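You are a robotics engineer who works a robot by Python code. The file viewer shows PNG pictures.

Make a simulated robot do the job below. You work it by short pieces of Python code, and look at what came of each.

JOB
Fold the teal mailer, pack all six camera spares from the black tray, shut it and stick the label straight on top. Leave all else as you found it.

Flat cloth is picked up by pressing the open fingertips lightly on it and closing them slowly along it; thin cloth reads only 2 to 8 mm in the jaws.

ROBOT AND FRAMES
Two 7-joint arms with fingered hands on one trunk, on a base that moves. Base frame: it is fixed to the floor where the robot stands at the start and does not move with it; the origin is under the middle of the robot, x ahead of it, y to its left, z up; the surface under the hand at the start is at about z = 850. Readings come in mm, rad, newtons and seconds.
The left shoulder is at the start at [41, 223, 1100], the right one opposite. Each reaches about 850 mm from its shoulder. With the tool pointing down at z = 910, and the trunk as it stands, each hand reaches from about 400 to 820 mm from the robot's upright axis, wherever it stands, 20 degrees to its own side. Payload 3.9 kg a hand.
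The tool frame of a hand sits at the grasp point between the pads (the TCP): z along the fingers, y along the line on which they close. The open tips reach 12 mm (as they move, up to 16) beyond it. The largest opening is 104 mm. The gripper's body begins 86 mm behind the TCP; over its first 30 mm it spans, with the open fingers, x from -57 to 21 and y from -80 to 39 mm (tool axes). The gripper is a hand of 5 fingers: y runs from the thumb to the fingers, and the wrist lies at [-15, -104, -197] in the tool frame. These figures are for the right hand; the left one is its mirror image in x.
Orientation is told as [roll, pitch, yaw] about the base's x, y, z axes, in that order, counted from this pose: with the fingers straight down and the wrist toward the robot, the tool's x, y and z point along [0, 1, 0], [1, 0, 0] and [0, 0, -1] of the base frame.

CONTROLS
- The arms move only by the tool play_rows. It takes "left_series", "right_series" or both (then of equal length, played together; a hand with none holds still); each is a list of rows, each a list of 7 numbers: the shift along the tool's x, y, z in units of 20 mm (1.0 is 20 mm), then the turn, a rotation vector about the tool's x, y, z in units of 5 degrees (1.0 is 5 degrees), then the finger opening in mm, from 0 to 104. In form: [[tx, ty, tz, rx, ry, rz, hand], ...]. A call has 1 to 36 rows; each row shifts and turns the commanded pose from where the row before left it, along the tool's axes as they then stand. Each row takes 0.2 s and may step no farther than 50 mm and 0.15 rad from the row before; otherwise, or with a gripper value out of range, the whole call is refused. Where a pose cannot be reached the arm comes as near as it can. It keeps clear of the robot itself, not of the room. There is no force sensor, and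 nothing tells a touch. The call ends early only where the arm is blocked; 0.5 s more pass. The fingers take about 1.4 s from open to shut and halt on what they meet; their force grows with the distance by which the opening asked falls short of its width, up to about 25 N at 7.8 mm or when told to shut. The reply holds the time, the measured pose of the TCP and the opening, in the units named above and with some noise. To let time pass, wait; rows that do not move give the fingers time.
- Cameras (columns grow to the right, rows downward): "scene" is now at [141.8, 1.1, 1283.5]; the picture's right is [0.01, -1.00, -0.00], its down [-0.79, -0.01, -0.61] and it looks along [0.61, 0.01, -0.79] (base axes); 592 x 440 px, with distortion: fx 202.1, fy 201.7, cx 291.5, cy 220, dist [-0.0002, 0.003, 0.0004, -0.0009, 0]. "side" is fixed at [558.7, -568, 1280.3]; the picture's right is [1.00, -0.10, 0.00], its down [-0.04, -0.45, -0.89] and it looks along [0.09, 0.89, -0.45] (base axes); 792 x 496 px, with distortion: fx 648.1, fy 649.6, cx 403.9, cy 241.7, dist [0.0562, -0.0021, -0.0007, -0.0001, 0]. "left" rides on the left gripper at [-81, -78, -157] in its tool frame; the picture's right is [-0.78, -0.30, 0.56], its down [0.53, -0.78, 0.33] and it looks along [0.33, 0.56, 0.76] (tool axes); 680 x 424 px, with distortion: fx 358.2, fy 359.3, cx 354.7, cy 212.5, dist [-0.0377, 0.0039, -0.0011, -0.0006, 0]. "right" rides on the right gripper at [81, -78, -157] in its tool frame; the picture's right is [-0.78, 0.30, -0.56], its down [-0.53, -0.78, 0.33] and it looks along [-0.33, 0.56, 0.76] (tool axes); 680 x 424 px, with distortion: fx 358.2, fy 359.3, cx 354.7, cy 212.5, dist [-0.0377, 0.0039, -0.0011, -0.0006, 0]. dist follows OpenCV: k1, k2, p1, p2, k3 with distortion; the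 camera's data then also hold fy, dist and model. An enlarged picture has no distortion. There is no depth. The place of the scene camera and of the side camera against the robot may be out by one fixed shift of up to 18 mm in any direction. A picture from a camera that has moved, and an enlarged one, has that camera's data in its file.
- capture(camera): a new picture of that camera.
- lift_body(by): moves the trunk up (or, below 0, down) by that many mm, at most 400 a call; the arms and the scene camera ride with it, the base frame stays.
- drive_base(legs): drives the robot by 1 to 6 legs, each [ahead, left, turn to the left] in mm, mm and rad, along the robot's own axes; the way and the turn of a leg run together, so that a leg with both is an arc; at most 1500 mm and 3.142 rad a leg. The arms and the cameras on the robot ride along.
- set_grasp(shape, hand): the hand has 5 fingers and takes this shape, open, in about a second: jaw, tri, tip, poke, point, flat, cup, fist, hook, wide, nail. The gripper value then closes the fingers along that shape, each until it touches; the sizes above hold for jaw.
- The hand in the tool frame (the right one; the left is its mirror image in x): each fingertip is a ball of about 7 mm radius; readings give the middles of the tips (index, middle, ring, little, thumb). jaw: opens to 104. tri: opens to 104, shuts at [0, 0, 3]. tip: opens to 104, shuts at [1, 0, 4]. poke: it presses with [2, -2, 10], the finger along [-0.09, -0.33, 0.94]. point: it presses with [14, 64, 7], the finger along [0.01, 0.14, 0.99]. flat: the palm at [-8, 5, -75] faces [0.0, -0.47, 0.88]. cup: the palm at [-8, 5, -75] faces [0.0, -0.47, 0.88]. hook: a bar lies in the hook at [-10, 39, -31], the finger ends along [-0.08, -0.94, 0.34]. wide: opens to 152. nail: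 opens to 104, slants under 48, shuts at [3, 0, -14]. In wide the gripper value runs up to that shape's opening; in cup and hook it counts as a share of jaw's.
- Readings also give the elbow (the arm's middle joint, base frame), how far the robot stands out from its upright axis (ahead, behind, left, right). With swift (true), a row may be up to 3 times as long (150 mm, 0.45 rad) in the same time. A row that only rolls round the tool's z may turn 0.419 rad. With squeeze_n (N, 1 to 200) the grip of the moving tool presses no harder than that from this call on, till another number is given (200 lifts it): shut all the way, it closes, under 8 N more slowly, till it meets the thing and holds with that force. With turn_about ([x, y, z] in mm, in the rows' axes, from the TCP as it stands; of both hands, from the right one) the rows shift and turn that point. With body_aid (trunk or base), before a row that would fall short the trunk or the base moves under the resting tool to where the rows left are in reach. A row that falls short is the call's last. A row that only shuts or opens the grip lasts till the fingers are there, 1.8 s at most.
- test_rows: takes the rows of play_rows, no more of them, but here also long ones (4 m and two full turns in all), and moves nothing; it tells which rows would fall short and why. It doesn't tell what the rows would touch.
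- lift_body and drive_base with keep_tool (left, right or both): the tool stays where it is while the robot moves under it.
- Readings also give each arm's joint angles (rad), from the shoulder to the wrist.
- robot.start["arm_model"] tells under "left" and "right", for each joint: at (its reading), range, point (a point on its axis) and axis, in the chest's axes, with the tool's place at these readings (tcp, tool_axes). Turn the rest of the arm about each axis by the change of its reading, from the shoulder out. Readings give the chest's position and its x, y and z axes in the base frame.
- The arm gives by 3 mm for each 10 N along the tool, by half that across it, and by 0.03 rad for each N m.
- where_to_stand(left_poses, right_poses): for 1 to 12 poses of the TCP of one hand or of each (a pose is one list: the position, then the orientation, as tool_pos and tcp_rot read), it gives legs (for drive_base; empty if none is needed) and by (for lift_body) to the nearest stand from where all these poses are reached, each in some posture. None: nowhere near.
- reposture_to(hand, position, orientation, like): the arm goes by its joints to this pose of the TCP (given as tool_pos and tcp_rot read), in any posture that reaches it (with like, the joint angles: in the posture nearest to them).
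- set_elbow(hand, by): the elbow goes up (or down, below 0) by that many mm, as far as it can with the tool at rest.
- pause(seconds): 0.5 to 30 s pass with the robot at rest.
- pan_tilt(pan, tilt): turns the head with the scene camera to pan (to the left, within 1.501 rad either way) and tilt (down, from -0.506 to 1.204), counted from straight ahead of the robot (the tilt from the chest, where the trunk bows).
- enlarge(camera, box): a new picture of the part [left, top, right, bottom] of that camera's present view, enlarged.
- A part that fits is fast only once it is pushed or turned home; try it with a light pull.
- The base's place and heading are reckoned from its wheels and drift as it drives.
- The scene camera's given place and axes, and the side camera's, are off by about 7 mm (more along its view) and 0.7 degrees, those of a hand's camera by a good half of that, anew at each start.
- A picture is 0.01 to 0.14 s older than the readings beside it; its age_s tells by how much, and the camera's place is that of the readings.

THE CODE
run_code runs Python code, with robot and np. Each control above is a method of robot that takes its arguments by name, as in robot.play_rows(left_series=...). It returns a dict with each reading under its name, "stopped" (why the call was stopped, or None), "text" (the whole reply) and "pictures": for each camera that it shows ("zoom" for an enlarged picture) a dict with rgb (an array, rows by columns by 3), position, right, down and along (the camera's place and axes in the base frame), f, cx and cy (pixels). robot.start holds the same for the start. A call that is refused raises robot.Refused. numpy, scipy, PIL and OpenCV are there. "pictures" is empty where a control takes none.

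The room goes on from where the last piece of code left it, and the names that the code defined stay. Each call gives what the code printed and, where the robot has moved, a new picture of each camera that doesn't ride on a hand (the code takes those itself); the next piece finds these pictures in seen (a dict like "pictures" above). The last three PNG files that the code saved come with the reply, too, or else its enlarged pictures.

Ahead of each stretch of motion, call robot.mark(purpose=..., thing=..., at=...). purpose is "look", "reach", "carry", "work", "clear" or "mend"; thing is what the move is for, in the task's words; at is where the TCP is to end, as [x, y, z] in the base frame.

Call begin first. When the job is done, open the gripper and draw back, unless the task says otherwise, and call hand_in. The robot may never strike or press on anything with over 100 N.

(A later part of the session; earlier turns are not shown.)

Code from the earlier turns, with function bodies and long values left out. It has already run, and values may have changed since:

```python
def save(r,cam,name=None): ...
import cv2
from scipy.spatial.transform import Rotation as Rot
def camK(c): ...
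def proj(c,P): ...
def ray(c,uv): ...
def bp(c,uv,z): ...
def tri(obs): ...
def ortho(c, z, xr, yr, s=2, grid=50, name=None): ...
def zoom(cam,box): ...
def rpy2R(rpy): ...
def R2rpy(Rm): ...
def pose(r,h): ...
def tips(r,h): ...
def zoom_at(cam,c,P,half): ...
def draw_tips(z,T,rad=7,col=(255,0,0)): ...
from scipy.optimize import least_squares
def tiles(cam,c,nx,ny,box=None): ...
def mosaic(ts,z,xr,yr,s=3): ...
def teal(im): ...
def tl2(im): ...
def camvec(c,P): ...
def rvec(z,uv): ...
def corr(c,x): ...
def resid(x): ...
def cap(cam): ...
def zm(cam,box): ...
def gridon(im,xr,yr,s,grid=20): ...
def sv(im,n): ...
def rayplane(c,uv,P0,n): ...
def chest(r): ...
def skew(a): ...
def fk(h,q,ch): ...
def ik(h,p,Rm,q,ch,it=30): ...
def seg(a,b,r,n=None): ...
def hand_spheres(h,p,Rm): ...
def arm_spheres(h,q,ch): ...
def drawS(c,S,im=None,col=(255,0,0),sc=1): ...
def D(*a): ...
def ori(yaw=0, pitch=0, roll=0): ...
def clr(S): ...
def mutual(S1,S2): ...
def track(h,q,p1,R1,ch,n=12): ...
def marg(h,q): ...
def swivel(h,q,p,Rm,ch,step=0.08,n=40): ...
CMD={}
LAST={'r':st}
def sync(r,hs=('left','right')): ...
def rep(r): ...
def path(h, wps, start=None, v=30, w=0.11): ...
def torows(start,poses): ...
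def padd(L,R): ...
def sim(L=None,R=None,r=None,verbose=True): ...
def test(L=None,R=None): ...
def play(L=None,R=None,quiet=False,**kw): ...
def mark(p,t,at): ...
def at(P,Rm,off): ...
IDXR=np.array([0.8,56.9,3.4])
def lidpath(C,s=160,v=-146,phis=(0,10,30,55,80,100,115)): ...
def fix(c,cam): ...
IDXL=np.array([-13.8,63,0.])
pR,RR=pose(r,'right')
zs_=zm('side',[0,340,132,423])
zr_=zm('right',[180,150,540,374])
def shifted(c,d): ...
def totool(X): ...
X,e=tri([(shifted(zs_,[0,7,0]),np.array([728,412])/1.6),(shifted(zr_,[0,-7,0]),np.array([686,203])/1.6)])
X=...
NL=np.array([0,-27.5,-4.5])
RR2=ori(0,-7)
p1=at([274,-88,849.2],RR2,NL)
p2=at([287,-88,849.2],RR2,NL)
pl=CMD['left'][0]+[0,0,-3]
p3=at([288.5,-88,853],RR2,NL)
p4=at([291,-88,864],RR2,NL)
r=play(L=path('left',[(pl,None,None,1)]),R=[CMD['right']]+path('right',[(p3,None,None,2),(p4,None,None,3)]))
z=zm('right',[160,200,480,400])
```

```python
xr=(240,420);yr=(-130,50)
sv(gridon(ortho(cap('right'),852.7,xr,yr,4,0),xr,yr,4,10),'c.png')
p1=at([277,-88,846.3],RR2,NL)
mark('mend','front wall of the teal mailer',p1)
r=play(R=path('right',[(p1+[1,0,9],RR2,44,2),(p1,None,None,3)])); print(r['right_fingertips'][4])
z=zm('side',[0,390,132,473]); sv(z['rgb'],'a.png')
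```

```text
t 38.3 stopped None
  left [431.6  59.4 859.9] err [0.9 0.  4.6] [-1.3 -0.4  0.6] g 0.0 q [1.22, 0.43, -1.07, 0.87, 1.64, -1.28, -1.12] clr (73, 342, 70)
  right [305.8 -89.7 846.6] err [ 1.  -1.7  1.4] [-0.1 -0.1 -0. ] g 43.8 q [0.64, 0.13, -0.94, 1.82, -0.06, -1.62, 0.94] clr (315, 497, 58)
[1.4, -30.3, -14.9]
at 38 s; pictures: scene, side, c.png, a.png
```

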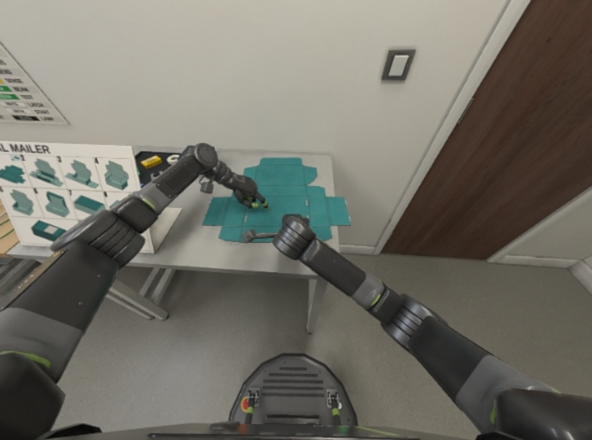

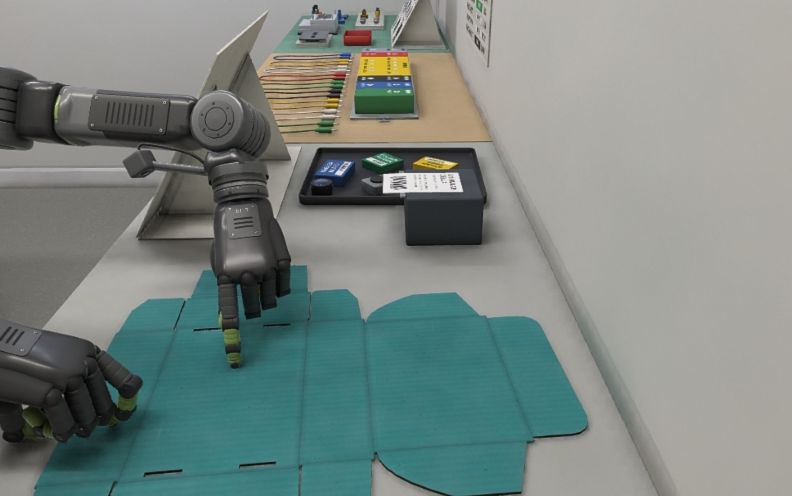

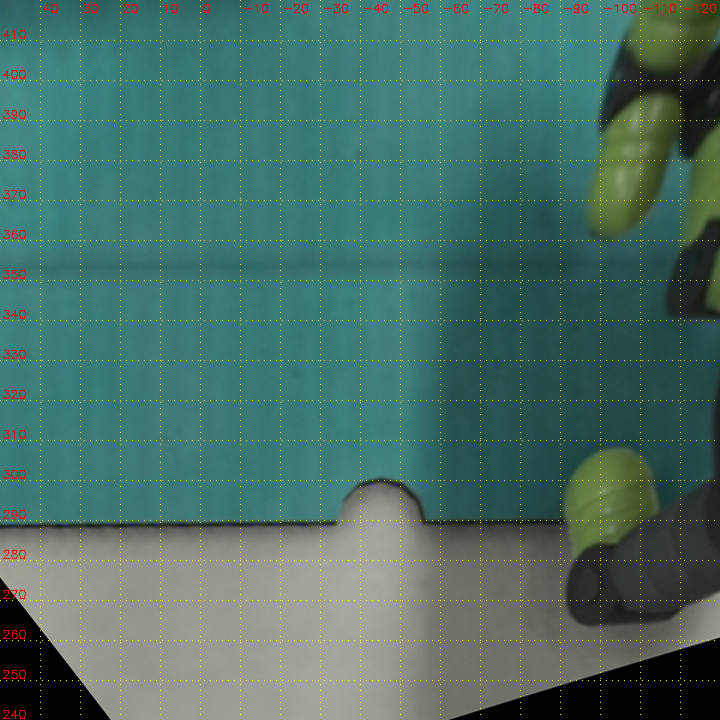

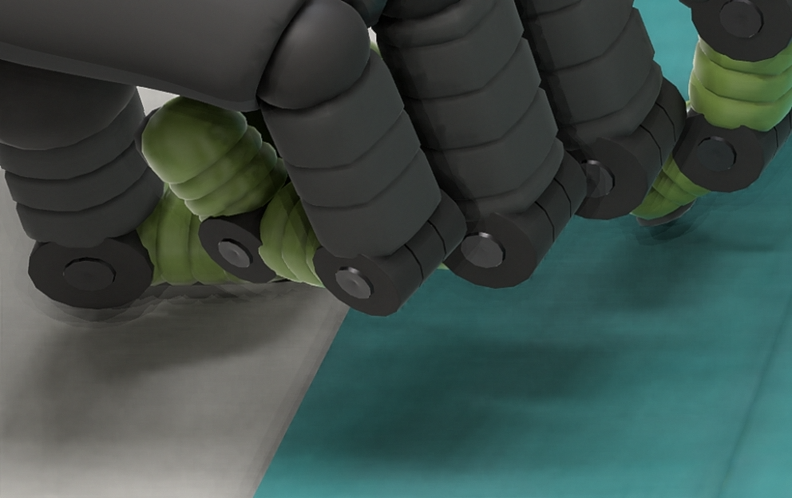

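```python
p1=at([279,-88,843.6],RR2,NL)
r=play(R=path('right',[(p1,None,None,2)])); print(r['right_fingertips'])
z=zm('side',[0,390,132,473]); sv(z['rgb'],'a.png')
z=zm('right',[200,230,440,380]); sv(z['rgb'],'c.png')
```

```text
t 39.1 stopped None
  left [431.1  59.3 860. ] err [ 0.4 -0.1  4.7] [-1.3 -0.4  0.6] g 95.7 q [1.22, 0.43, -1.07, 0.86, 1.64, -1.28, -1.12] clr (73, 344, 70)
  right [306.4 -89.6 846. ] err [-0.4 -1.6  3.5] [0.1 0.2 0.1] g 43.8 q [0.64, 0.13, -0.93, 1.82, -0.05, -1.61, 0.93] clr (313, 497, 57)
[[1.5, 28.8, -14.0], [-9.4, -3.7, -46.8], [-25.3, -7.7, -55.4], [-36.9, -8.3, -61.2], [1.4, -30.3, -14.9]]
at 39 s; pictures: scene, side, a.png, c.png
```

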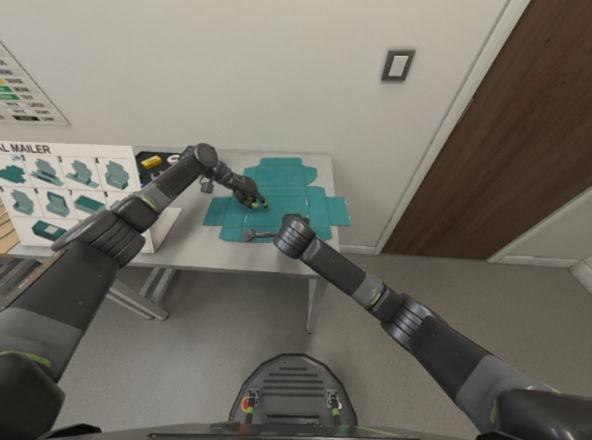

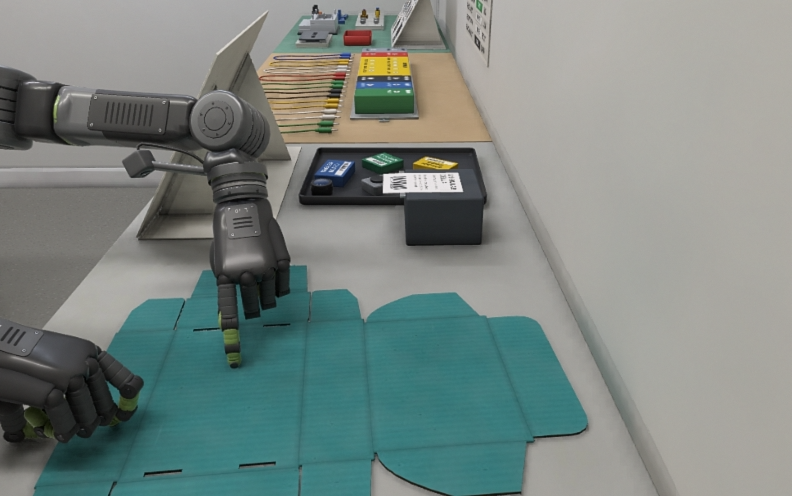

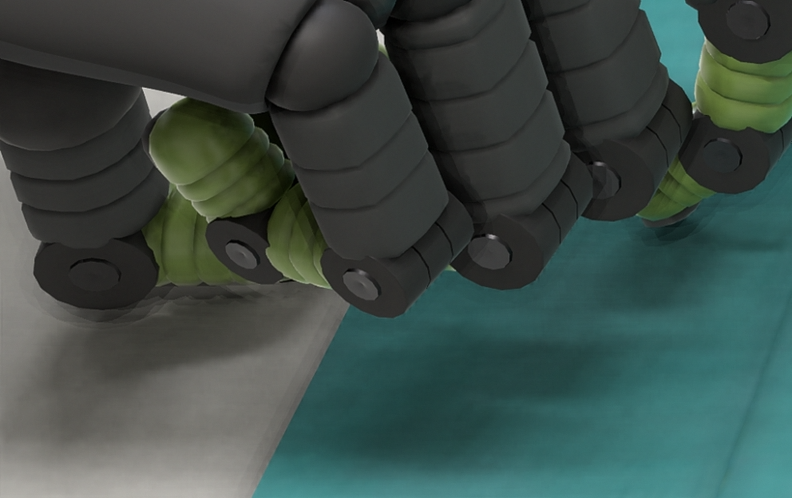

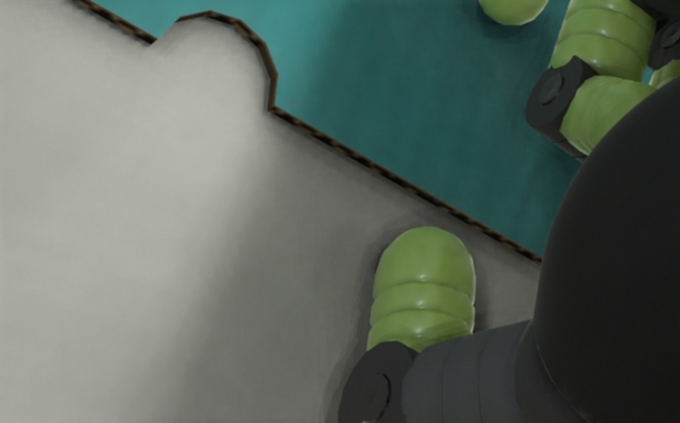

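```python
p2=at([291,-88,844.6],RR2,NL)
mark('work','front wall of the teal mailer',p2)
r=play(R=path('right',[(p2,None,None,5)])); print(r['right_fingertips'])
z=zm('side',[0,390,132,473]); sv(z['rgb'],'a.png')
z=zm('right',[200,230,440,380]); sv(z['rgb'],'b.png')
xr=(240,420);yr=(-130,50)
sv(gridon(ortho(cap('right'),852,xr,yr,4,0),xr,yr,4,10),'c.png')
```

```text
t 40.3 stopped None
  left [432.3  58.9 859.3] err [ 1.6 -0.5  4. ] [-1.3 -0.5  0.6] g 95.7 q [1.22, 0.43, -1.07, 0.86, 1.64, -1.28, -1.12] clr (73, 344, 70)
  right [317.4 -87.8 847.7] err [-1.4  0.2  4.2] [0.1 0.2 0.1] g 44.6 q [0.66, 0.12, -0.92, 1.78, -0.04, -1.59, 0.92] clr (309, 486, 58)
[[1.5, 28.8, -14.0], [-9.4, -3.7, -46.8], [-25.3, -7.7, -55.4], [-36.9, -8.3, -61.2], [1.2, -30.8, -15.6]]
at 40 s; pictures: scene, side, a.png, b.png, c.png
```

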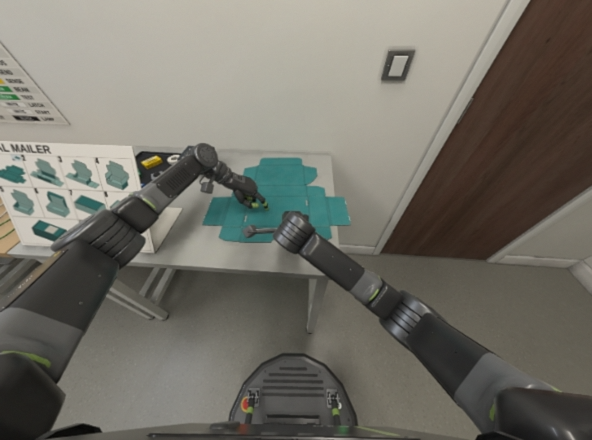

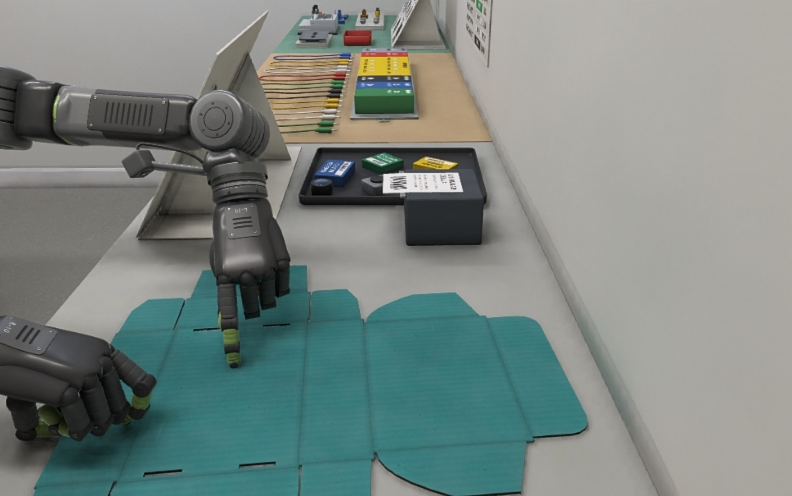

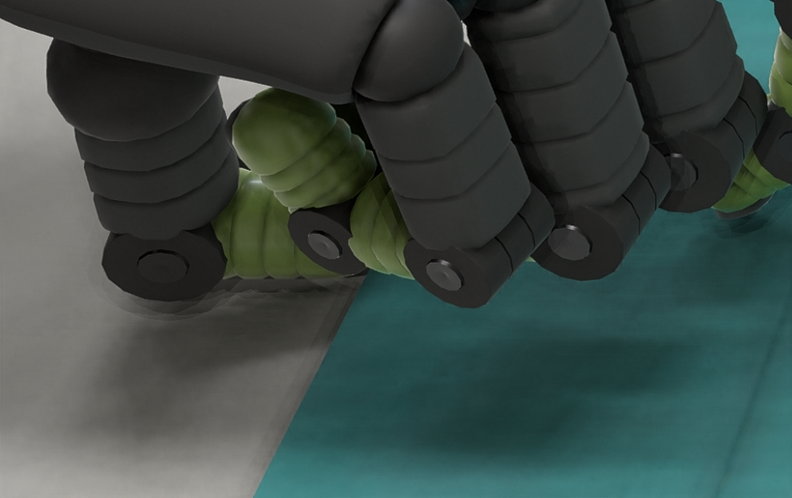

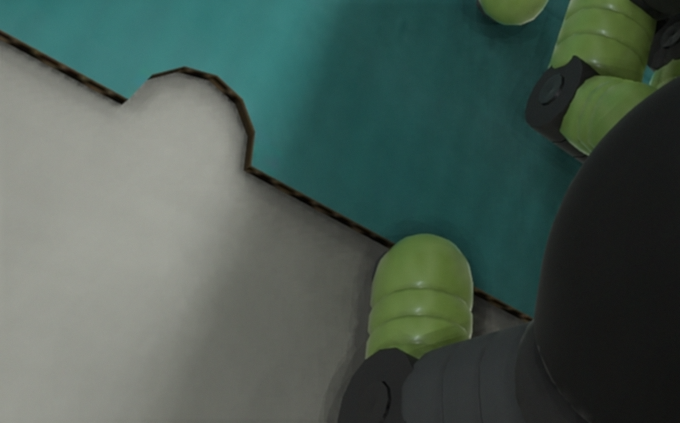

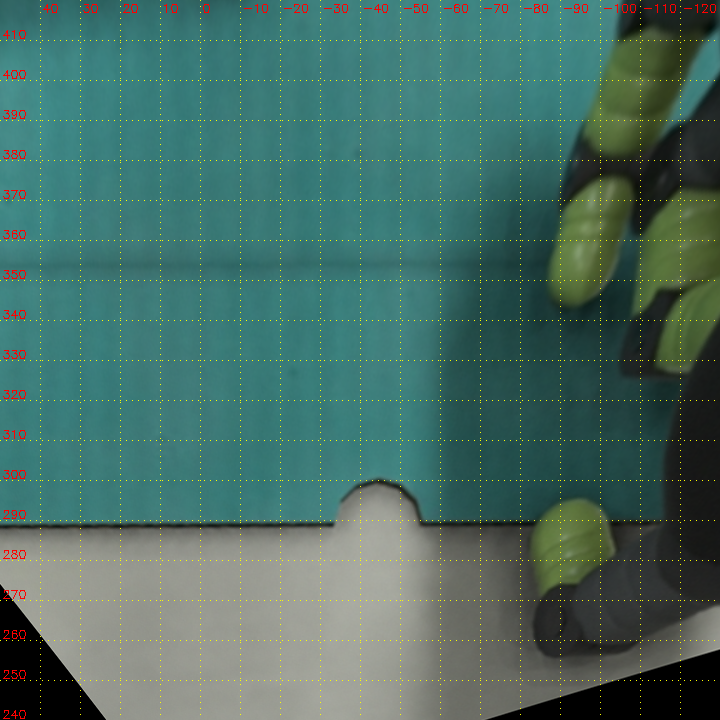

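```python
C=np.array([427.8,-43.]); ya=np.radians(0.55)
def B(u,v,z,C_=None,a=None):
    C_=C if C_ is None else C_; a=ya if a is None else a
    return np.array([C_[0]+u*np.cos(a)-v*np.sin(a),C_[1]+u*np.sin(a)+v*np.cos(a),z])
RL3=ori(-5,0); RR3=ori(0,12)
pl=at(B(85,192,855.2),RL3,IDXL); pr=at(B(84,-233,850.5),RR3,IDXR)
mark('mend','side flaps of the teal mailer',pr)
c=CMD['left'][0]; Lp=path('left',[(c+[0,5,25],None,None,2),(pl+[0,0,25],RL3,None),(pl,None,None,3)])
c=CMD['right'][0]; Rp=path('right',[(c+[0,-3,25],None,60,2),(pr+[-5,0,25],RR3,104),(pr,None,None,3)])
sim(L=Lp,R=Rp); test(L=Lp,R=Rp)
r=play(L=Lp,R=Rp); print(r['left_fingertips'][0],tips(r,'left')[0]); print(r['right_fingertips'],tips(r,'right')[[0,4]])
z=fix(zoom_at('left',cap('left'),tips(r,'left')[0],120),'left'); sv(z['rgb'],'a.png')
z=fix(zoom_at('right',cap('right'),tips(r,'right')[0],120),'right'); sv(z['rgb'],'b.png')
```

```text
sim rows 19 card,wall,table,jointmargin,err {'left': [35.0, 341.0, 64.0, 0.68, 0.0], 'right': [310.0, 305.0, 66.0, 0.36, 0.0]} mutual 127
every row is in reach
left fingertips at the last pose, as now bent (base frame): [[511.0, 149.0, 854.0], [443.0, 178.0, 911.0], [441.0, 194.0, 917.0], [442.0, 206.0, 921.0], [478.0, 148.0, 881.0]]
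right fingertips at the last pose, as now bent (base frame): [[491.0, -276.0, 874.0], [465.0, -286.0, 913.0], [464.0, -302.0, 921.0], [464.0, -314.0, 927.0], [432.0, -276.0, 887.0]]
t 44.4 stopped None
  left [449.8 169.4 855.2] err [0.4 0.4 0. ] [-0.4 -0.1  0.1] g 0.0 q [1.13, 0.76, -1.17, 1.37, 0.9, -0.98, 0.56] clr (44, 362, 65)
  right [ 460.4 -277.   866. ] err [ 1.3 -1.   0.3] [-0.2 -0.1  0.2] g 95.9 q [1.02, 0.29, -0.65, 1.12, 0.54, -1.45, 0.41] clr (476, 305, 175)
[-14.6, 63.4, 0.3] [511.712 149.407 855.178]
[[0.5, 57.9, 1.8], [-9.4, -3.7, -46.8], [-25.3, -7.7, -55.4], [-36.9, -8.3, -61.2], [0.5, -59.1, 2.2]] [[ 516.692 -276.337  852.337]
 [ 402.108 -276.681  875.992]]
at 45 s; pictures: scene, side, a.png, b.png
```

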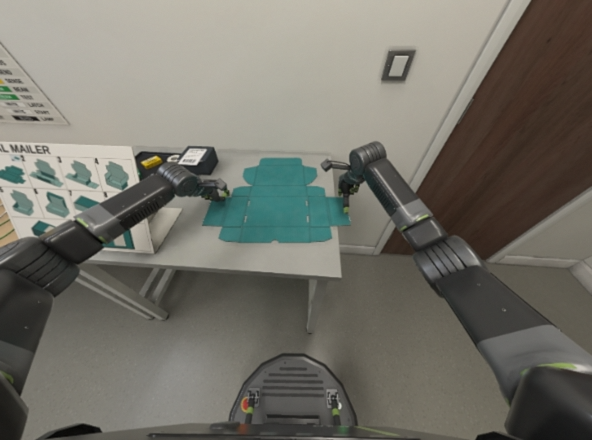

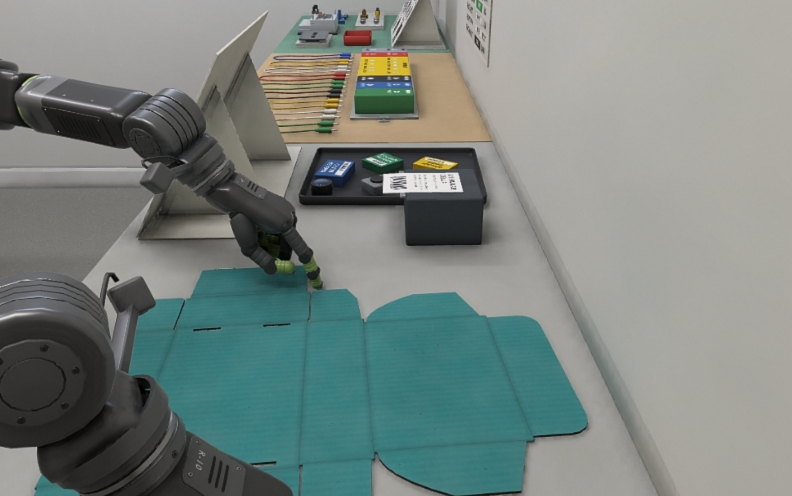

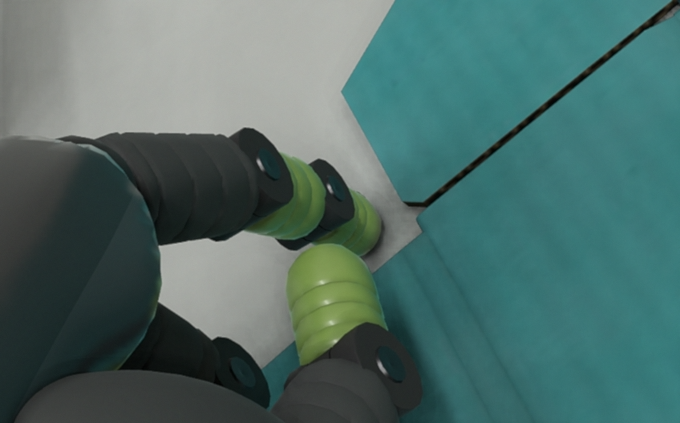

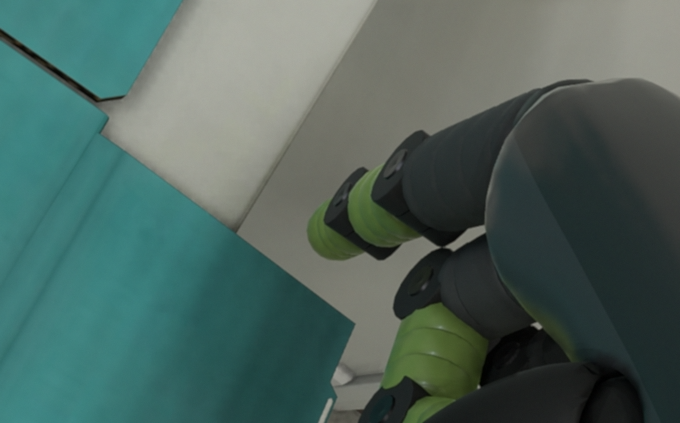

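```python
Cn=np.array([296.5,-126.])
tl=tips(r,'left')[0]; tr=tips(r,'right')[0]
dl1=B(76.5,184.7,tl[2])-tl; dr1=B(76,-232,851)-tr
dl2=B(76.5,184.7,tl[2],Cn,0)-tl; dr2=B(76,-224,851,Cn,0)-tr
pl=CMD['left'][0]; pr=CMD['right'][0]
mark('carry','teal mailer to the table corner',pl+dl2)
Lp=path('left',[(pl+dl1,None,None,2),(pl+dl2,None,None,11)]); Rp=path('right',[(pr+dr1,None,None,2),(pr+dr2,None,None,11)])
sim(L=Lp,R=Rp)
r=play(L=Lp,R=Rp); print(tips(r,'left')[0],tips(r,'right')[0])
xr=(120,700);yr=(-420,180)
zz=zm('scene',[200,150,400,299])
sv(gridon(ortho(zz,852,xr,yr,2,0),xr,yr,2,20),'c.png')
```

```text
sim rows 13 card,wall,table,jointmargin,err {'left': [48.0, 364.0, 64.0, 0.53, 0.0], 'right': [472.0, 309.0, 72.0, 0.38, 0.0]} mutual 222
t 49.4 stopped None
  left [310.1  79.7 856.1] err [-0.6  1.4  0.9] [-0.4 -0.3  0.1] g 0.0 q [1.0, 0.86, -1.21, 1.99, 0.61, -1.26, 1.05] clr (167, 495, 65)
  right [ 315.9 -350.7  865.6] err [ 1.  -1.1  1.3] [-0.2 -0.1  0.2] g 95.9 q [0.65, 0.66, -0.52, 1.83, 0.66, -1.63, 0.56] clr (556, 445, 173)
[370.161  60.369 856.392] [ 372.192 -350.037  851.937]
at 50 s; pictures: scene, side, c.png
```

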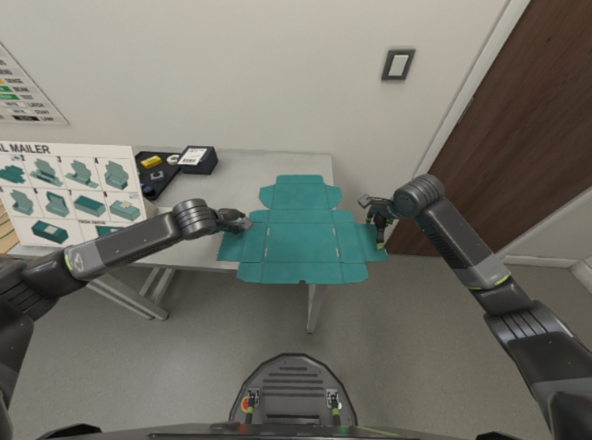

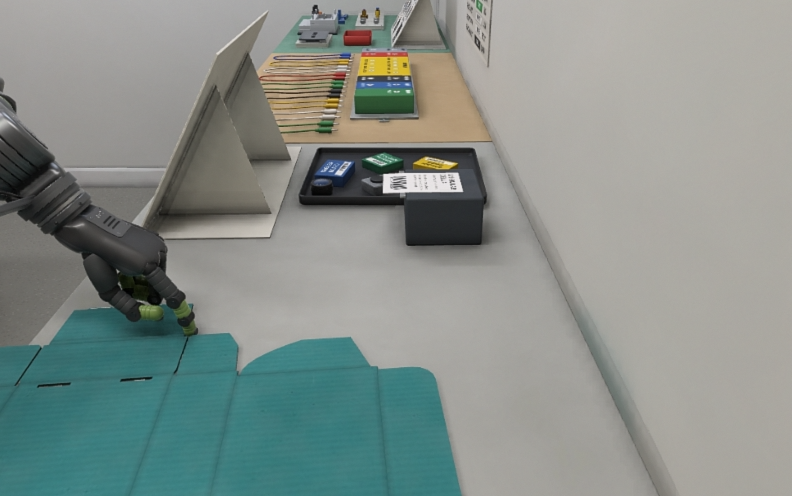

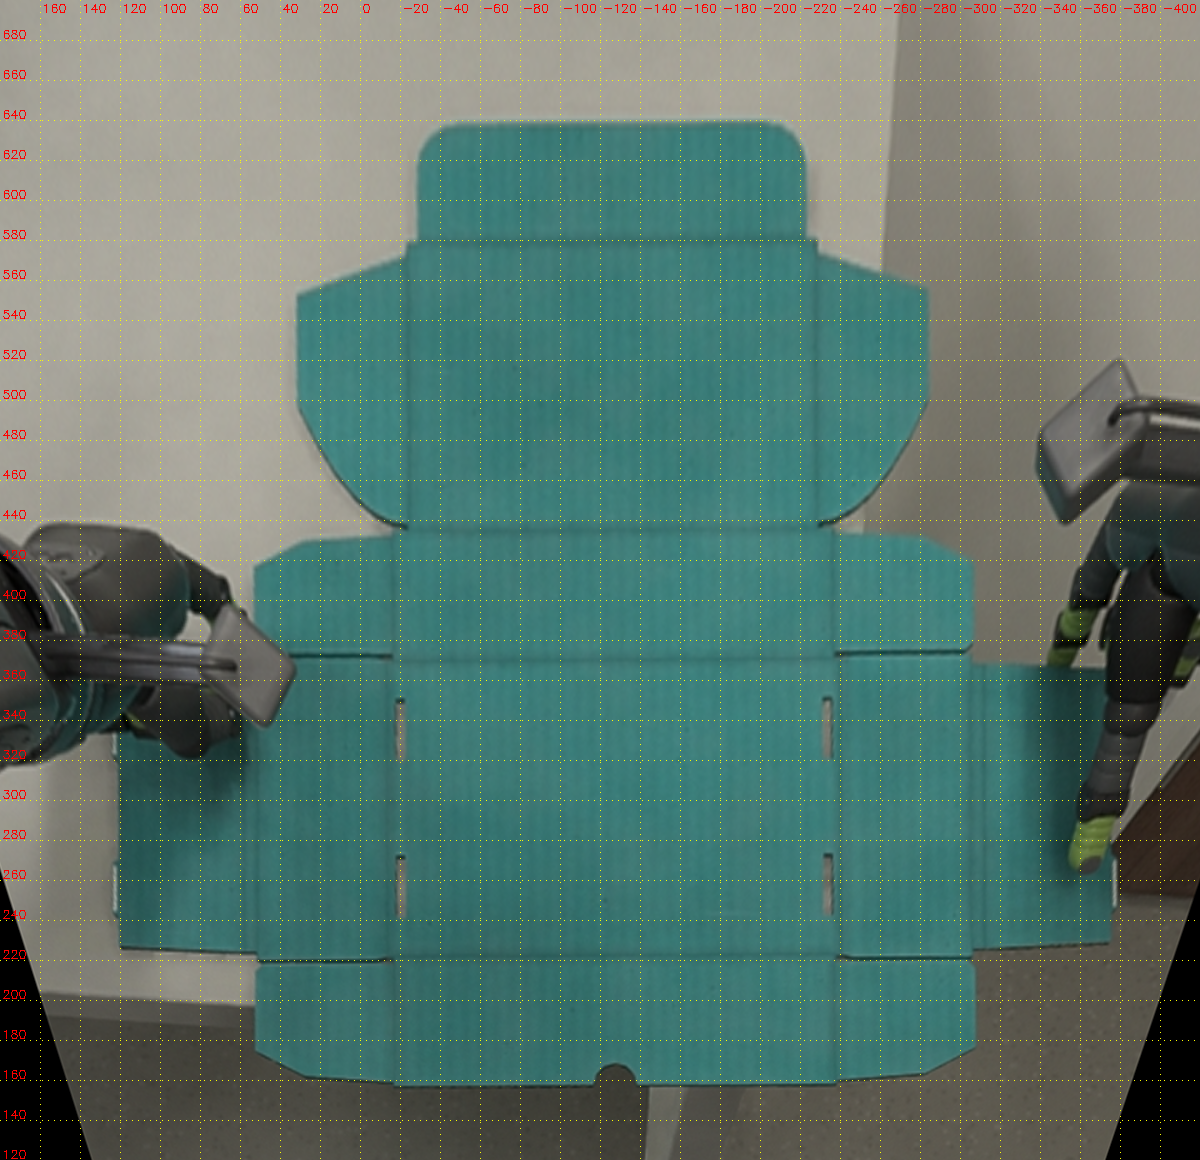

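```python
BOX=dict(C=np.array([296.3,-127.]),yaw=0.25,z=850.3,A={})
def mir(P): return [(u,-v) for u,v in P]
ear=[(77.5,110.3),(77.5,175),(81,179),(120.5,179),(133,155),(136.5,110.3)]
POLY={'base':[(-73.5,-113.3),(73.5,-113.3),(73.5,113.3),(-73.5,113.3)],
 'front':[(-73.5,-110.3),(-138.5,-110.3),(-138.5,-11),(-128,0),(-138.5,11),(-138.5,110.3),(-73.5,110.3)],
 'back':[(73.5,-110.3),(138.5,-110.3),(138.5,110.3),(73.5,110.3)],
 'lid':[(138.5,-101.3),(282.5,-101.3),(282.5,101.3),(138.5,101.3)],
 'tuck':[(282.5,-96),(322,-96),(335,-89),(341,-76),(341,76),(335,89),(322,96),(282.5,96)],
 'eBL':ear,'eFL':[(-u,v) for u,v in ear],'oL':[(-75,113.3),(75,113.3),(75,177.7),(-75,177.7)],'sL':[(-71,177.7),(71,177.7),(71,184.3),(-71,184.3)],
 'iL':[(-71,184.3),(71,184.3),(68,247),(52,247),(50,250),(27,250),(25,247),(-25,247),(-27,250),(-50,250),(-52,247),(-68,247)],
 'wL':[(140.5,101.3),(142,110),(148,120),(156,128.5),(180,145),(202,156.5),(256,156.5),(275,101.3)]}
for k in ('eB','eF','o','s','i','w'): POLY[k+'R']=mir(POLY[k+'L'])
HING={'front':('base','u',-73.5),'back':('base','u',73.5),'lid':('back','u',138.5),'tuck':('lid','u',282.5)}
for s,sg in (('L',1),('R',-1)):
    HING.update({'eB'+s:('back','v',110.3*sg),'eF'+s:('front','v',110.3*sg),'o'+s:('base','v',113.3*sg),'s'+s:('o'+s,'v',177.7*sg),'i'+s:('s'+s,'v',184.3*sg),'w'+s:('lid','v',101.3*sg)})
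def ptf(k,A=None,box=None):
    box=box or BOX; A={**box['A'],**(A or {})}
    if k=='base': return Rot.from_euler('z',np.radians(box['yaw'])).as_matrix(),np.array([box['C'][0],box['C'][1],box['z']])
    par,ax,c=HING[k]; Rm,t=ptf(par,A,box); a=np.radians(A.get(k,0))
    if ax=='u': Rl=Rot.from_rotvec([0,-a*np.sign(c),0]).as_matrix(); o=np.array([c,0,0.])
    else: Rl=Rot.from_rotvec([a*np.sign(c),0,0]).as_matrix(); o=np.array([0,c,0.])
    return Rm@Rl,t+Rm@(o-Rl@o)
def PT(k,u,v,w=0,A=None,box=None):
    Rm,t=ptf(k,A,box); return Rm@np.array([u,v,w],float)+t
def drawbox(c,A=None,im=None,sc=1,col=(255,255,0),box=None,keys=None):
    im=np.ascontiguousarray(cv2.resize(c['rgb'],None,fx=sc,fy=sc,interpolation=cv2.INTER_CUBIC)) if im is None else im
    for k,P in POLY.items():
        if keys and k not in keys: continue
        Rm,t=ptf(k,A,box); P=np.array(P,float); Q=np.vstack([np.linspace(a,b,5) for a,b in zip(P,np.roll(P,-1,0))])
        u=(proj(c,np.c_[Q,np.zeros(len(Q))]@Rm.T+t)+0.5)*sc-0.5
        for a,b in zip(u,np.roll(u,-1,0)):
            if max(np.abs(a).max(),np.abs(b).max())<4000: cv2.line(im,tuple(int(round(x)) for x in a),tuple(int(round(x)) for x in b),col,1)
    return im
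def polydist(P,q):
    P=np.array(P,float); a=P; b=np.roll(P,-1,0); d=b-a
    t=np.clip(((q[:,None]-a)*d).sum(2)/(d*d).sum(1),0,1); dist=np.linalg.norm(q[:,None]-a-t[...,None]*d,axis=2).min(1)
    x,y=q[:,0:1],q[:,1:2]
    with np.errstate(all='ignore'): cr=((a[:,1]>y)!=(b[:,1]>y))&(x<d[:,0]*(y-a[:,1])/d[:,1]+a[:,0])
    return np.where(cr.sum(1)%2==1,0,dist)
def boxdist(S,A=None,box=None):
    out={}
    for k,P in POLY.items():
        Rm,t=ptf(k,A,box); q=(S[:,:3]-t)@Rm
        d=np.hypot(polydist(P,q[:,:2]),q[:,2])-S[:,3]-1.3; out[k]=(float(d.min()),int(d.argmin()))
    return out
def chain(pts):
    out=[]
    for a,b in zip(pts,pts[1:]):
        n=max(2,int(np.linalg.norm(np.array(a[:3])-b[:3])/5)+1); out.append(np.linspace(a,b,n))
    return np.vstack(out)
curl=lambda dz:[chain([(-12,24,-78,10),(-13.5,32,-30+dz,9),(-12,7,-29+dz,8),(-9,-3,-46+dz,7)]),chain([(-29,18,-78,10),(-31,22,-33+dz,9),(-28,-2,-35+dz,8),(-25,-8,-52+dz,7)]),chain([(-45,8,-80,10),(-47,10,-41+dz,9),(-44,-5,-46+dz,8),(-37,-9,-58+dz,7)])]
FING={'nail':dict(index=chain([(6,22,-80,10),(3,40,-38,9),(1,49,-15,8),(0.8,57.5,2.5,7)]),thumb=chain([(0,-48,-95,18),(0,-55,-50,12),(0,-57,-22,9.5),(0,-59.4,2.4,8)]),curl=np.vstack(curl(0))),
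      'point':dict(index=chain([(6,22,-80,10),(11,52,-42,9),(13,59,-18,8),(14,63,0,7)]),thumb=chain([(0,-48,-95,18),(15,-25,-48,12),(18,5,-28,9.5),(17.6,30,-27,8)]),curl=np.vstack(curl(-5)))}
SHAPE={'left':'point','right':'nail'}
def parts(h,p,Rm,shape=None):
    sg=1 if h=='right' else -1; out={}
    for k,S in FING[shape or SHAPE[h]].items(): out[k]=np.c_[p+(S[:,:3]*[sg,1,1])@Rm.T,S[:,3]]
    out['body']=hand_spheres(h,p,Rm); return out
def chk(h,p,Rm,A=None,lim=12,shape=None,box=None):
    o=[]
    for k,S in parts(h,p,Rm,shape).items():
        for pn,(d,i) in boxdist(S,A,box).items():
            if d<lim: o.append('%s[%d/%d]-%s %.0f'%(k,i,len(S)-1,pn,d))
        m=(S[:,0]+S[:,3]>178+0.067*(S[:,1]+234))&(S[:,1]+S[:,3]>-235-0.07*(S[:,0]-180))&(S[:,2]>790)
        if m.any() and (S[m,2]-S[m,3]-849).min()<lim: o.append('%s-table %.0f'%(k,(S[m,2]-S[m,3]-849).min()))
    return o
IDXR=np.array([0.7,57.5,2.5])
RL4=ori(-20,0); pL4=at(PT('base',0,-35,3.2),RL4,IDXL)
def lidW(phis,u=228,v=-145):
    W=[]
    for ph in phis:
        P=PT('wR',u,v,-12,{'back':max(ph,0)})+[0,0,min(ph,0)]
        Rm=ori(np.interp(ph,[0,20,90],[55,58,92]),np.interp(ph,[0,10,45],[-30,-32,-45]))
        W.append((at(P,Rm,IDXR),Rm,104))
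    return W
phis=[-12,0,10,25,45,65,85,100,115,125]
ch=chest(LAST['r']); q=np.array(LAST['r']['right_joint angles'])
for ph,(p,Rm,g) in zip(phis,lidW(phis)):
    q,e,_=track('right',q,p,Rm,ch); A={'back':max(ph,0)}
    print(ph,q.round(2),round(e),chk('right',p,Rm,A),'| L',chk('left',pL4,RL4,A))
sv(drawbox(zz,sc=2),'a.png')
```

```text
-12 [ 1.    0.31 -0.33  0.38  1.71 -1.08 -1.64] 0 ['index[12/18]-wR 1'] | L ['index[19/19]-base -5', 'index-table -2']
0 [ 0.97  0.34 -0.35  0.48  1.69 -1.08 -1.56] 0 ['index[14/18]-wR -7'] | L ['index[19/19]-base -5', 'index-table -2']
10 [ 0.98  0.35 -0.34  0.52  1.71 -1.12 -1.54] 0 ['index[14/18]-wR -7'] | L ['index[19/19]-base -5', 'index-table -2']
25 [ 1.    0.37 -0.3   0.52  1.77 -1.22 -1.58] 0 ['index[14/18]-wR -6'] | L ['index[19/19]-base -5', 'index-table -2']
45 [ 1.16  0.34 -0.27  0.24  1.84 -1.48 -1.76] 0 ['index[16/18]-wR -3'] | L ['index[19/19]-base -5', 'index-table -2']
65 [ 1.13  0.39 -0.28  0.42  1.86 -1.63 -1.64] 0 ['index[16/18]-wR -1'] | L ['index[19/19]-base -5', 'index-table -2']
85 [ 1.07  0.43 -0.28  0.6   1.9  -1.78 -1.55] 0 ['index[16/18]-wR 2'] | L ['index[19/19]-base -5', 'index-table -2']
100 [ 0.91  0.49 -0.23  0.89  1.96 -1.77 -1.43] 0 ['index[18/18]-wR 4'] | L ['index[19/19]-base -5', 'index-table -2']
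115 [ 0.73  0.55 -0.17  1.13  2.01 -1.72 -1.36] 0 ['index[18/18]-wR 4'] | L ['index[19/19]-base -5', 'index-table -2']
125 [ 0.63  0.57 -0.14  1.25  2.03 -1.7  -1.34] 0 ['index[18/18]-wR 4'] | L ['index[19/19]-base -5', 'index-table -2']
at 50 s; pictures: a.png
```

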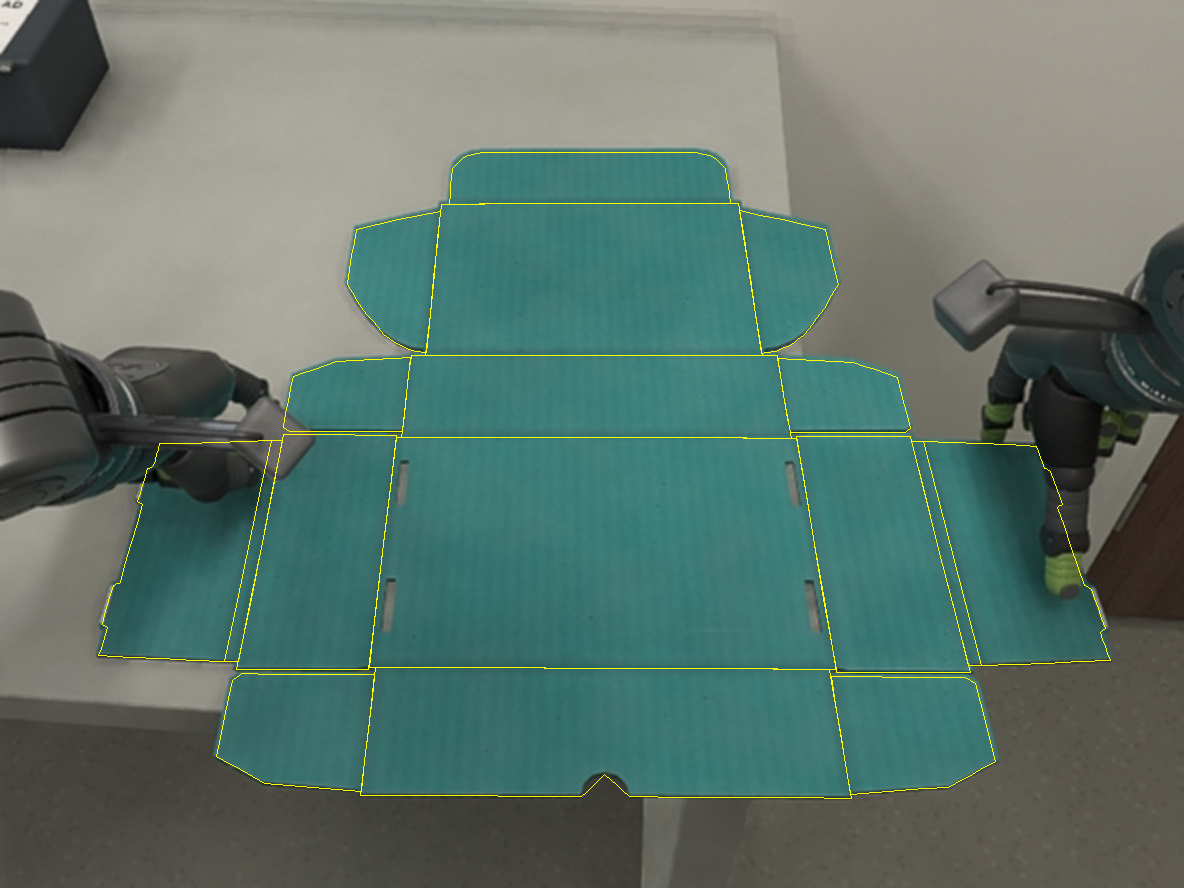

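```python
def chkpath(h,P,A=None,lim=6,shape=None):
    for i,(p,Rm,g) in enumerate(P):
        o=chk(h,p,Rm,A(i) if callable(A) else A,lim,shape)
        if o: print('  ',h,i,o)
c=CMD['left'][0]; Lp=path('left',[(c+[3,3,28],None,None,2),(pL4+[0,0,30],RL4,None),(pL4,None,None,3)])
W0=lidW([-15])[0]
c=CMD['right'][0]; Rp=path('right',[(c+[25,-25,22],ori(8,10),None,2),([420,-400,880],ori(35,-10),None,5),(W0[0]+[-8,-35,0],W0[1],None,5),(W0[0],None,None,3)])
chkpath('right',Rp); sim(L=Lp,R=Rp); test(L=Lp,R=Rp)
```

```text
right 14 ['index[12/18]-wR 2']
sim rows 15 card,wall,table,jointmargin,err {'left': [158.0, 491.0, 62.0, 0.45, 0.0], 'right': [570.0, 276.0, 999.0, 0.22, 0.0]} mutual 140
every row is in reach
left fingertips at the last pose, as now bent (base frame): [[297.0, -163.0, 852.0], [239.0, -117.0, 909.0], [241.0, -101.0, 915.0], [245.0, -90.0, 919.0], [264.0, -155.0, 879.0]]
right fingertips at the last pose, as now bent (base frame): [[526.0, -272.0, 824.0], [489.0, -341.0, 836.0], [498.0, -356.0, 841.0], [505.0, -366.0, 846.0], [468.0, -355.0, 766.0]]
at 52 s; pictures: scene, side
```

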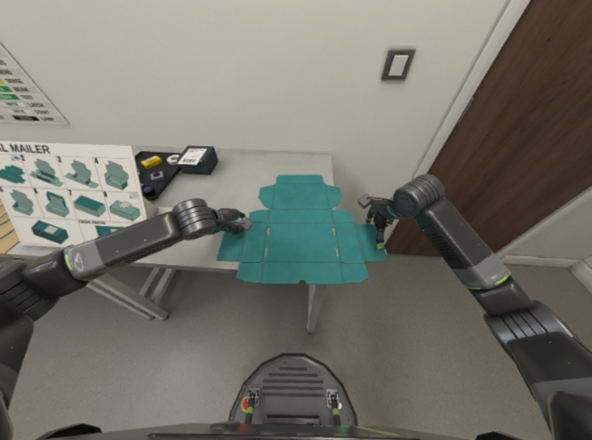

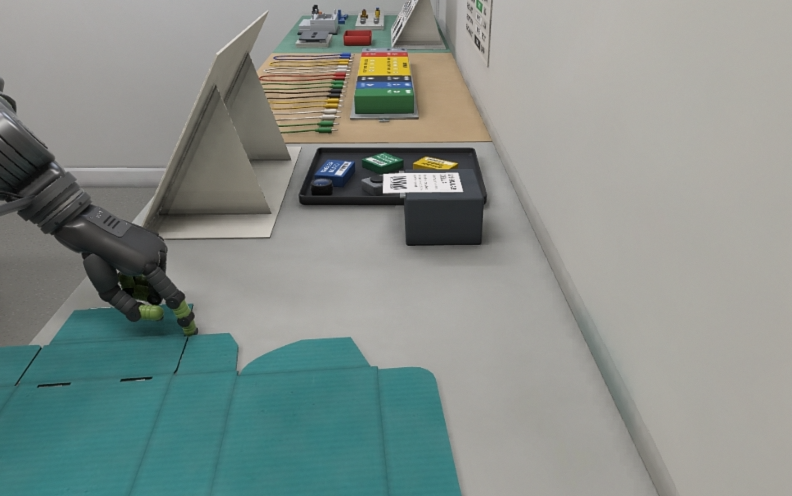

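```python
mark('reach','lid of the teal mailer',W0[0])
r=play(L=Lp,R=Rp); print(r['left_fingertips'][0],tips(r,'left')[0],tips(r,'right')[0])
W=lidW([0,10])+lidW([25],v=-138)+lidW([40],v=-134)
mark('work','back wall of the teal mailer',W[-1][0])
r=play(R=path('right',W,v=20))
def look(A=None,box=[215,130,415,279],name='a.png',keys=None):
    z=zm('scene',box); sv(drawbox(z,A,sc=2,keys=keys),name); return z
z=look({'back':42})
```

```text
t 55.4 stopped None
  left [ 242.8 -128.1  855.9] err [ 0.8 -0.6  2.4] [-0.6 -1.1  0.3] g 95.9 q [1.04, 0.37, -1.38, 1.99, 0.46, -1.48, 1.16] clr (161, 542, 65)
  right [ 495.2 -315.   796.7] err [-1.  -1.8 -0. ] [-0.1  0.1  0.1] g 95.9 q [0.98, 0.3, -0.24, 0.39, 1.61, -1.1, -1.64] clr (652, 278, 999)
[-14.4, 62.8, -0.9] [ 297.034 -162.821  858.176] [ 524.063 -272.812  823.958]
t 57.4 stopped None
  left [ 243.9 -128.9  856.7] err [ 1.9 -1.4  3.2] [-0.7 -1.2  0.5] g 0.0 q [1.04, 0.37, -1.38, 2.0, 0.45, -1.48, 1.17] clr (159, 539, 67)
  right [ 480.4 -302.8  901.9] err [-0.1 -2.  -1. ] [-0.   0.2  0.2] g 92.3 q [1.05, 0.33, -0.16, 0.44, 1.72, -1.4, -1.65] clr (644, 288, 999)
at 58 s; pictures: scene, side, a.png
```

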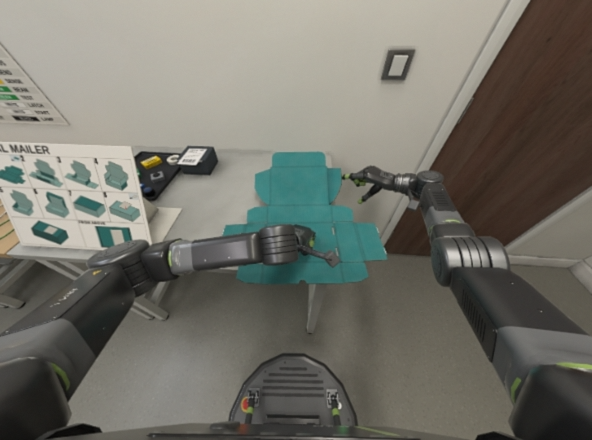

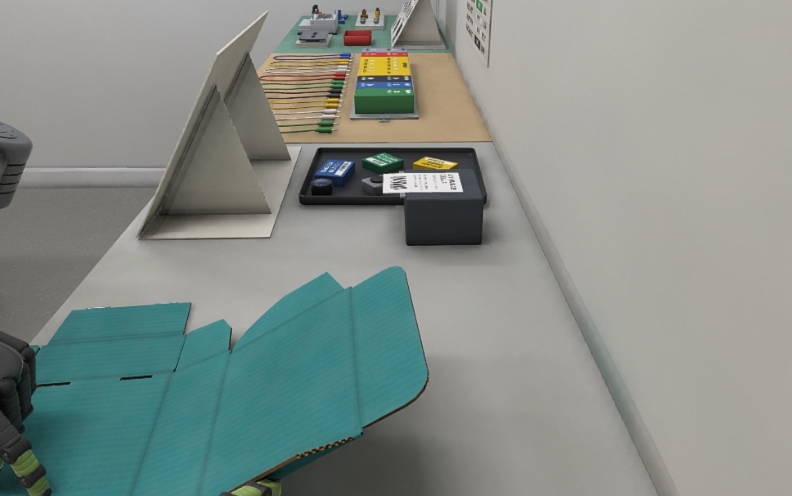

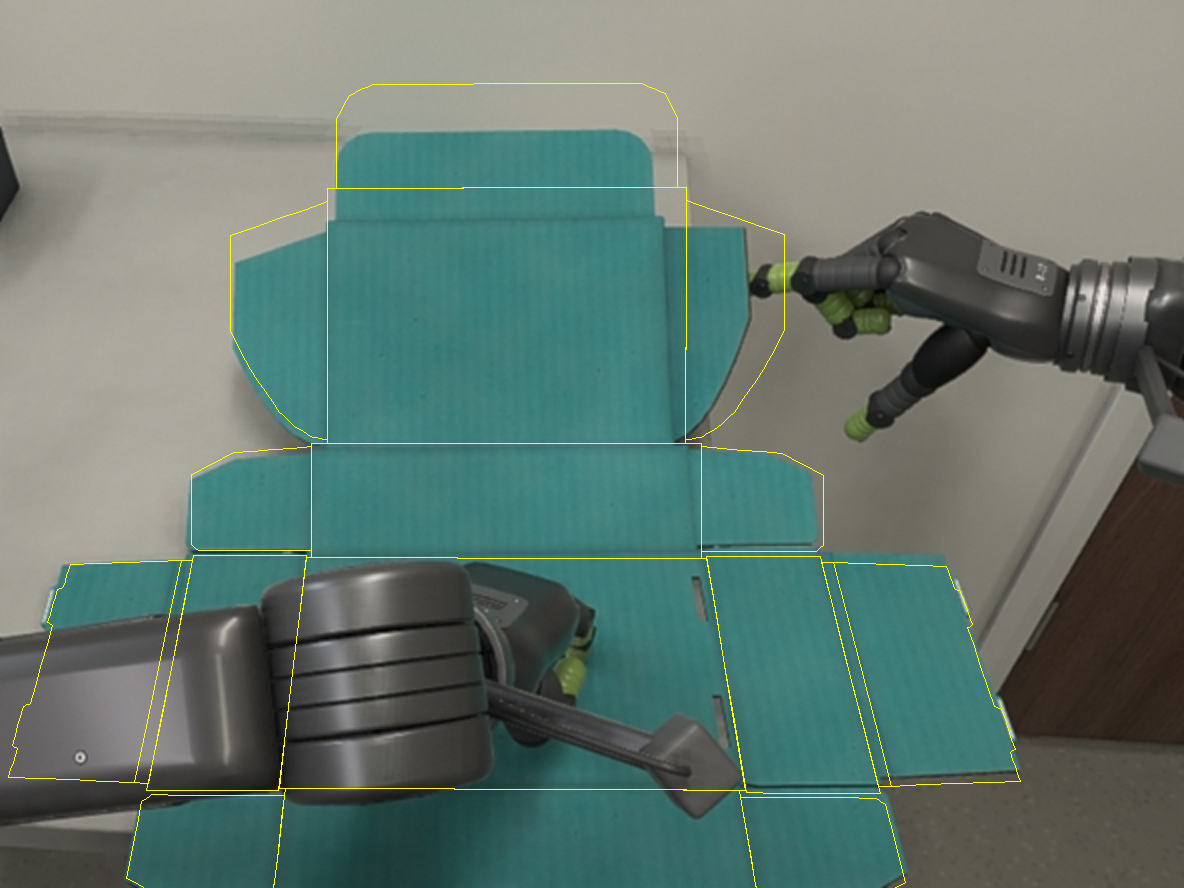

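```python
_ptf=ptf
def ptf(k,A=None,box=None):
    box=box or BOX; A={**box['A'],**(A or {})}
    if k=='base':
        return Rot.from_euler('ZYX',np.radians([box['yaw']+A.get('dyaw',0),A.get('ty',0),A.get('tx',0)])).as_matrix(),np.array([box['C'][0]+A.get('dx',0),box['C'][1]+A.get('dy',0),box['z']+A.get('dz',0)])
    par,ax,c=HING[k]; Rm,t=ptf(par,A,box); a=np.radians(A.get(k,0))
    if ax=='u': Rl=Rot.from_rotvec([0,-a*np.sign(c),0]).as_matrix(); o=np.array([c,0,0.])
    else: Rl=Rot.from_rotvec([a*np.sign(c),0,0]).as_matrix(); o=np.array([0,c,0.])
    return Rm@Rl,t+Rm@(o-Rl@o)
def fit(obs,A0,prior=None,w=0):
    ks=list(A0)
    def f(x):
        A=dict(zip(ks,x)); r=[]
        for c,sc,L in obs:
            for k,u,v,px,py in L:
                P=PT(k,u,v,w,A); d=(P-c['position'])@c['along']
                r+=list((proj(c,P)[0]-((np.array([px,py])+0.5)/sc-0.5))*d/c['f'])
        return np.r_[r,[(a-A0[k])/(prior or {}).get(k,30) for k,a in zip(ks,x)]]
    s=least_squares(f,[A0[k] for k in ks],loss='soft_l1'); A={k:round(float(a),1) for k,a in zip(ks,s.x)}
    print(A,'rms',np.sqrt(np.mean(s.fun[:-len(ks)]**2)).round(2),'max',np.abs(s.fun[:-len(ks)]).max().round(1)); return A
cs=cap('side')
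A=fit([(z,2,[('wL',256,156.5,236,263),('lid',282.5,101.3,328,222),('lid',282.5,-101.3,664,216),('wR',256,-156.5,744,228),('wR',202,-156.5,750,317),('eBL',120.5,179,191,478),('eBR',120.5,-179,812,477),('iR',68,-247,944,555),('iR',-68,-247,1016,770),('iL',68,247,62,565),('base',54,-106.6,696,577),('base',-54,-106.6,724,747)]),
 (cs,1,[('wL',256,156.5,327,272),('lid',282.5,101.3,351,288),('lid',282.5,-101.3,362,433),('eBL',120.5,179,231,327),('iL',68,247,191,303),('iL',-68,247,73,310),('base',54,106.6,151,378),('base',-54,106.6,39,385)])],
 dict(dx=0,dy=0,dz=0,dyaw=0,tx=0,ty=0,back=28,lid=0,wR=30,wL=0,oR=0,oL=0,eBL=0,eBR=0),w=1.3)
sv(drawbox(z,A,sc=2),'a.png'); sv(drawbox(cs,A,sc=1.5),'b.png')
print(r['right_fingertips'][0],tips(r,'right')[0],r['left_fingertips'][0],tips(r,'left')[0])
```

```text
{'dx': 0.4, 'dy': 1.4, 'dz': 2.2, 'dyaw': 0.7, 'tx': -0.2, 'ty': -0.1, 'back': 23.3, 'lid': 4.6, 'wR': 42.8, 'wL': 1.2, 'oR': 0.1, 'oL': -0.0, 'eBL': -10.8, 'eBR': -3.3} rms 1.26 max 5.0
[0.2, 59.5, 2.0] [ 497.212 -261.21   941.04 ] [-12.5, 63.2, -0.1] [ 299.26  -161.808  858.379]
at 58 s; pictures: a.png, b.png
```

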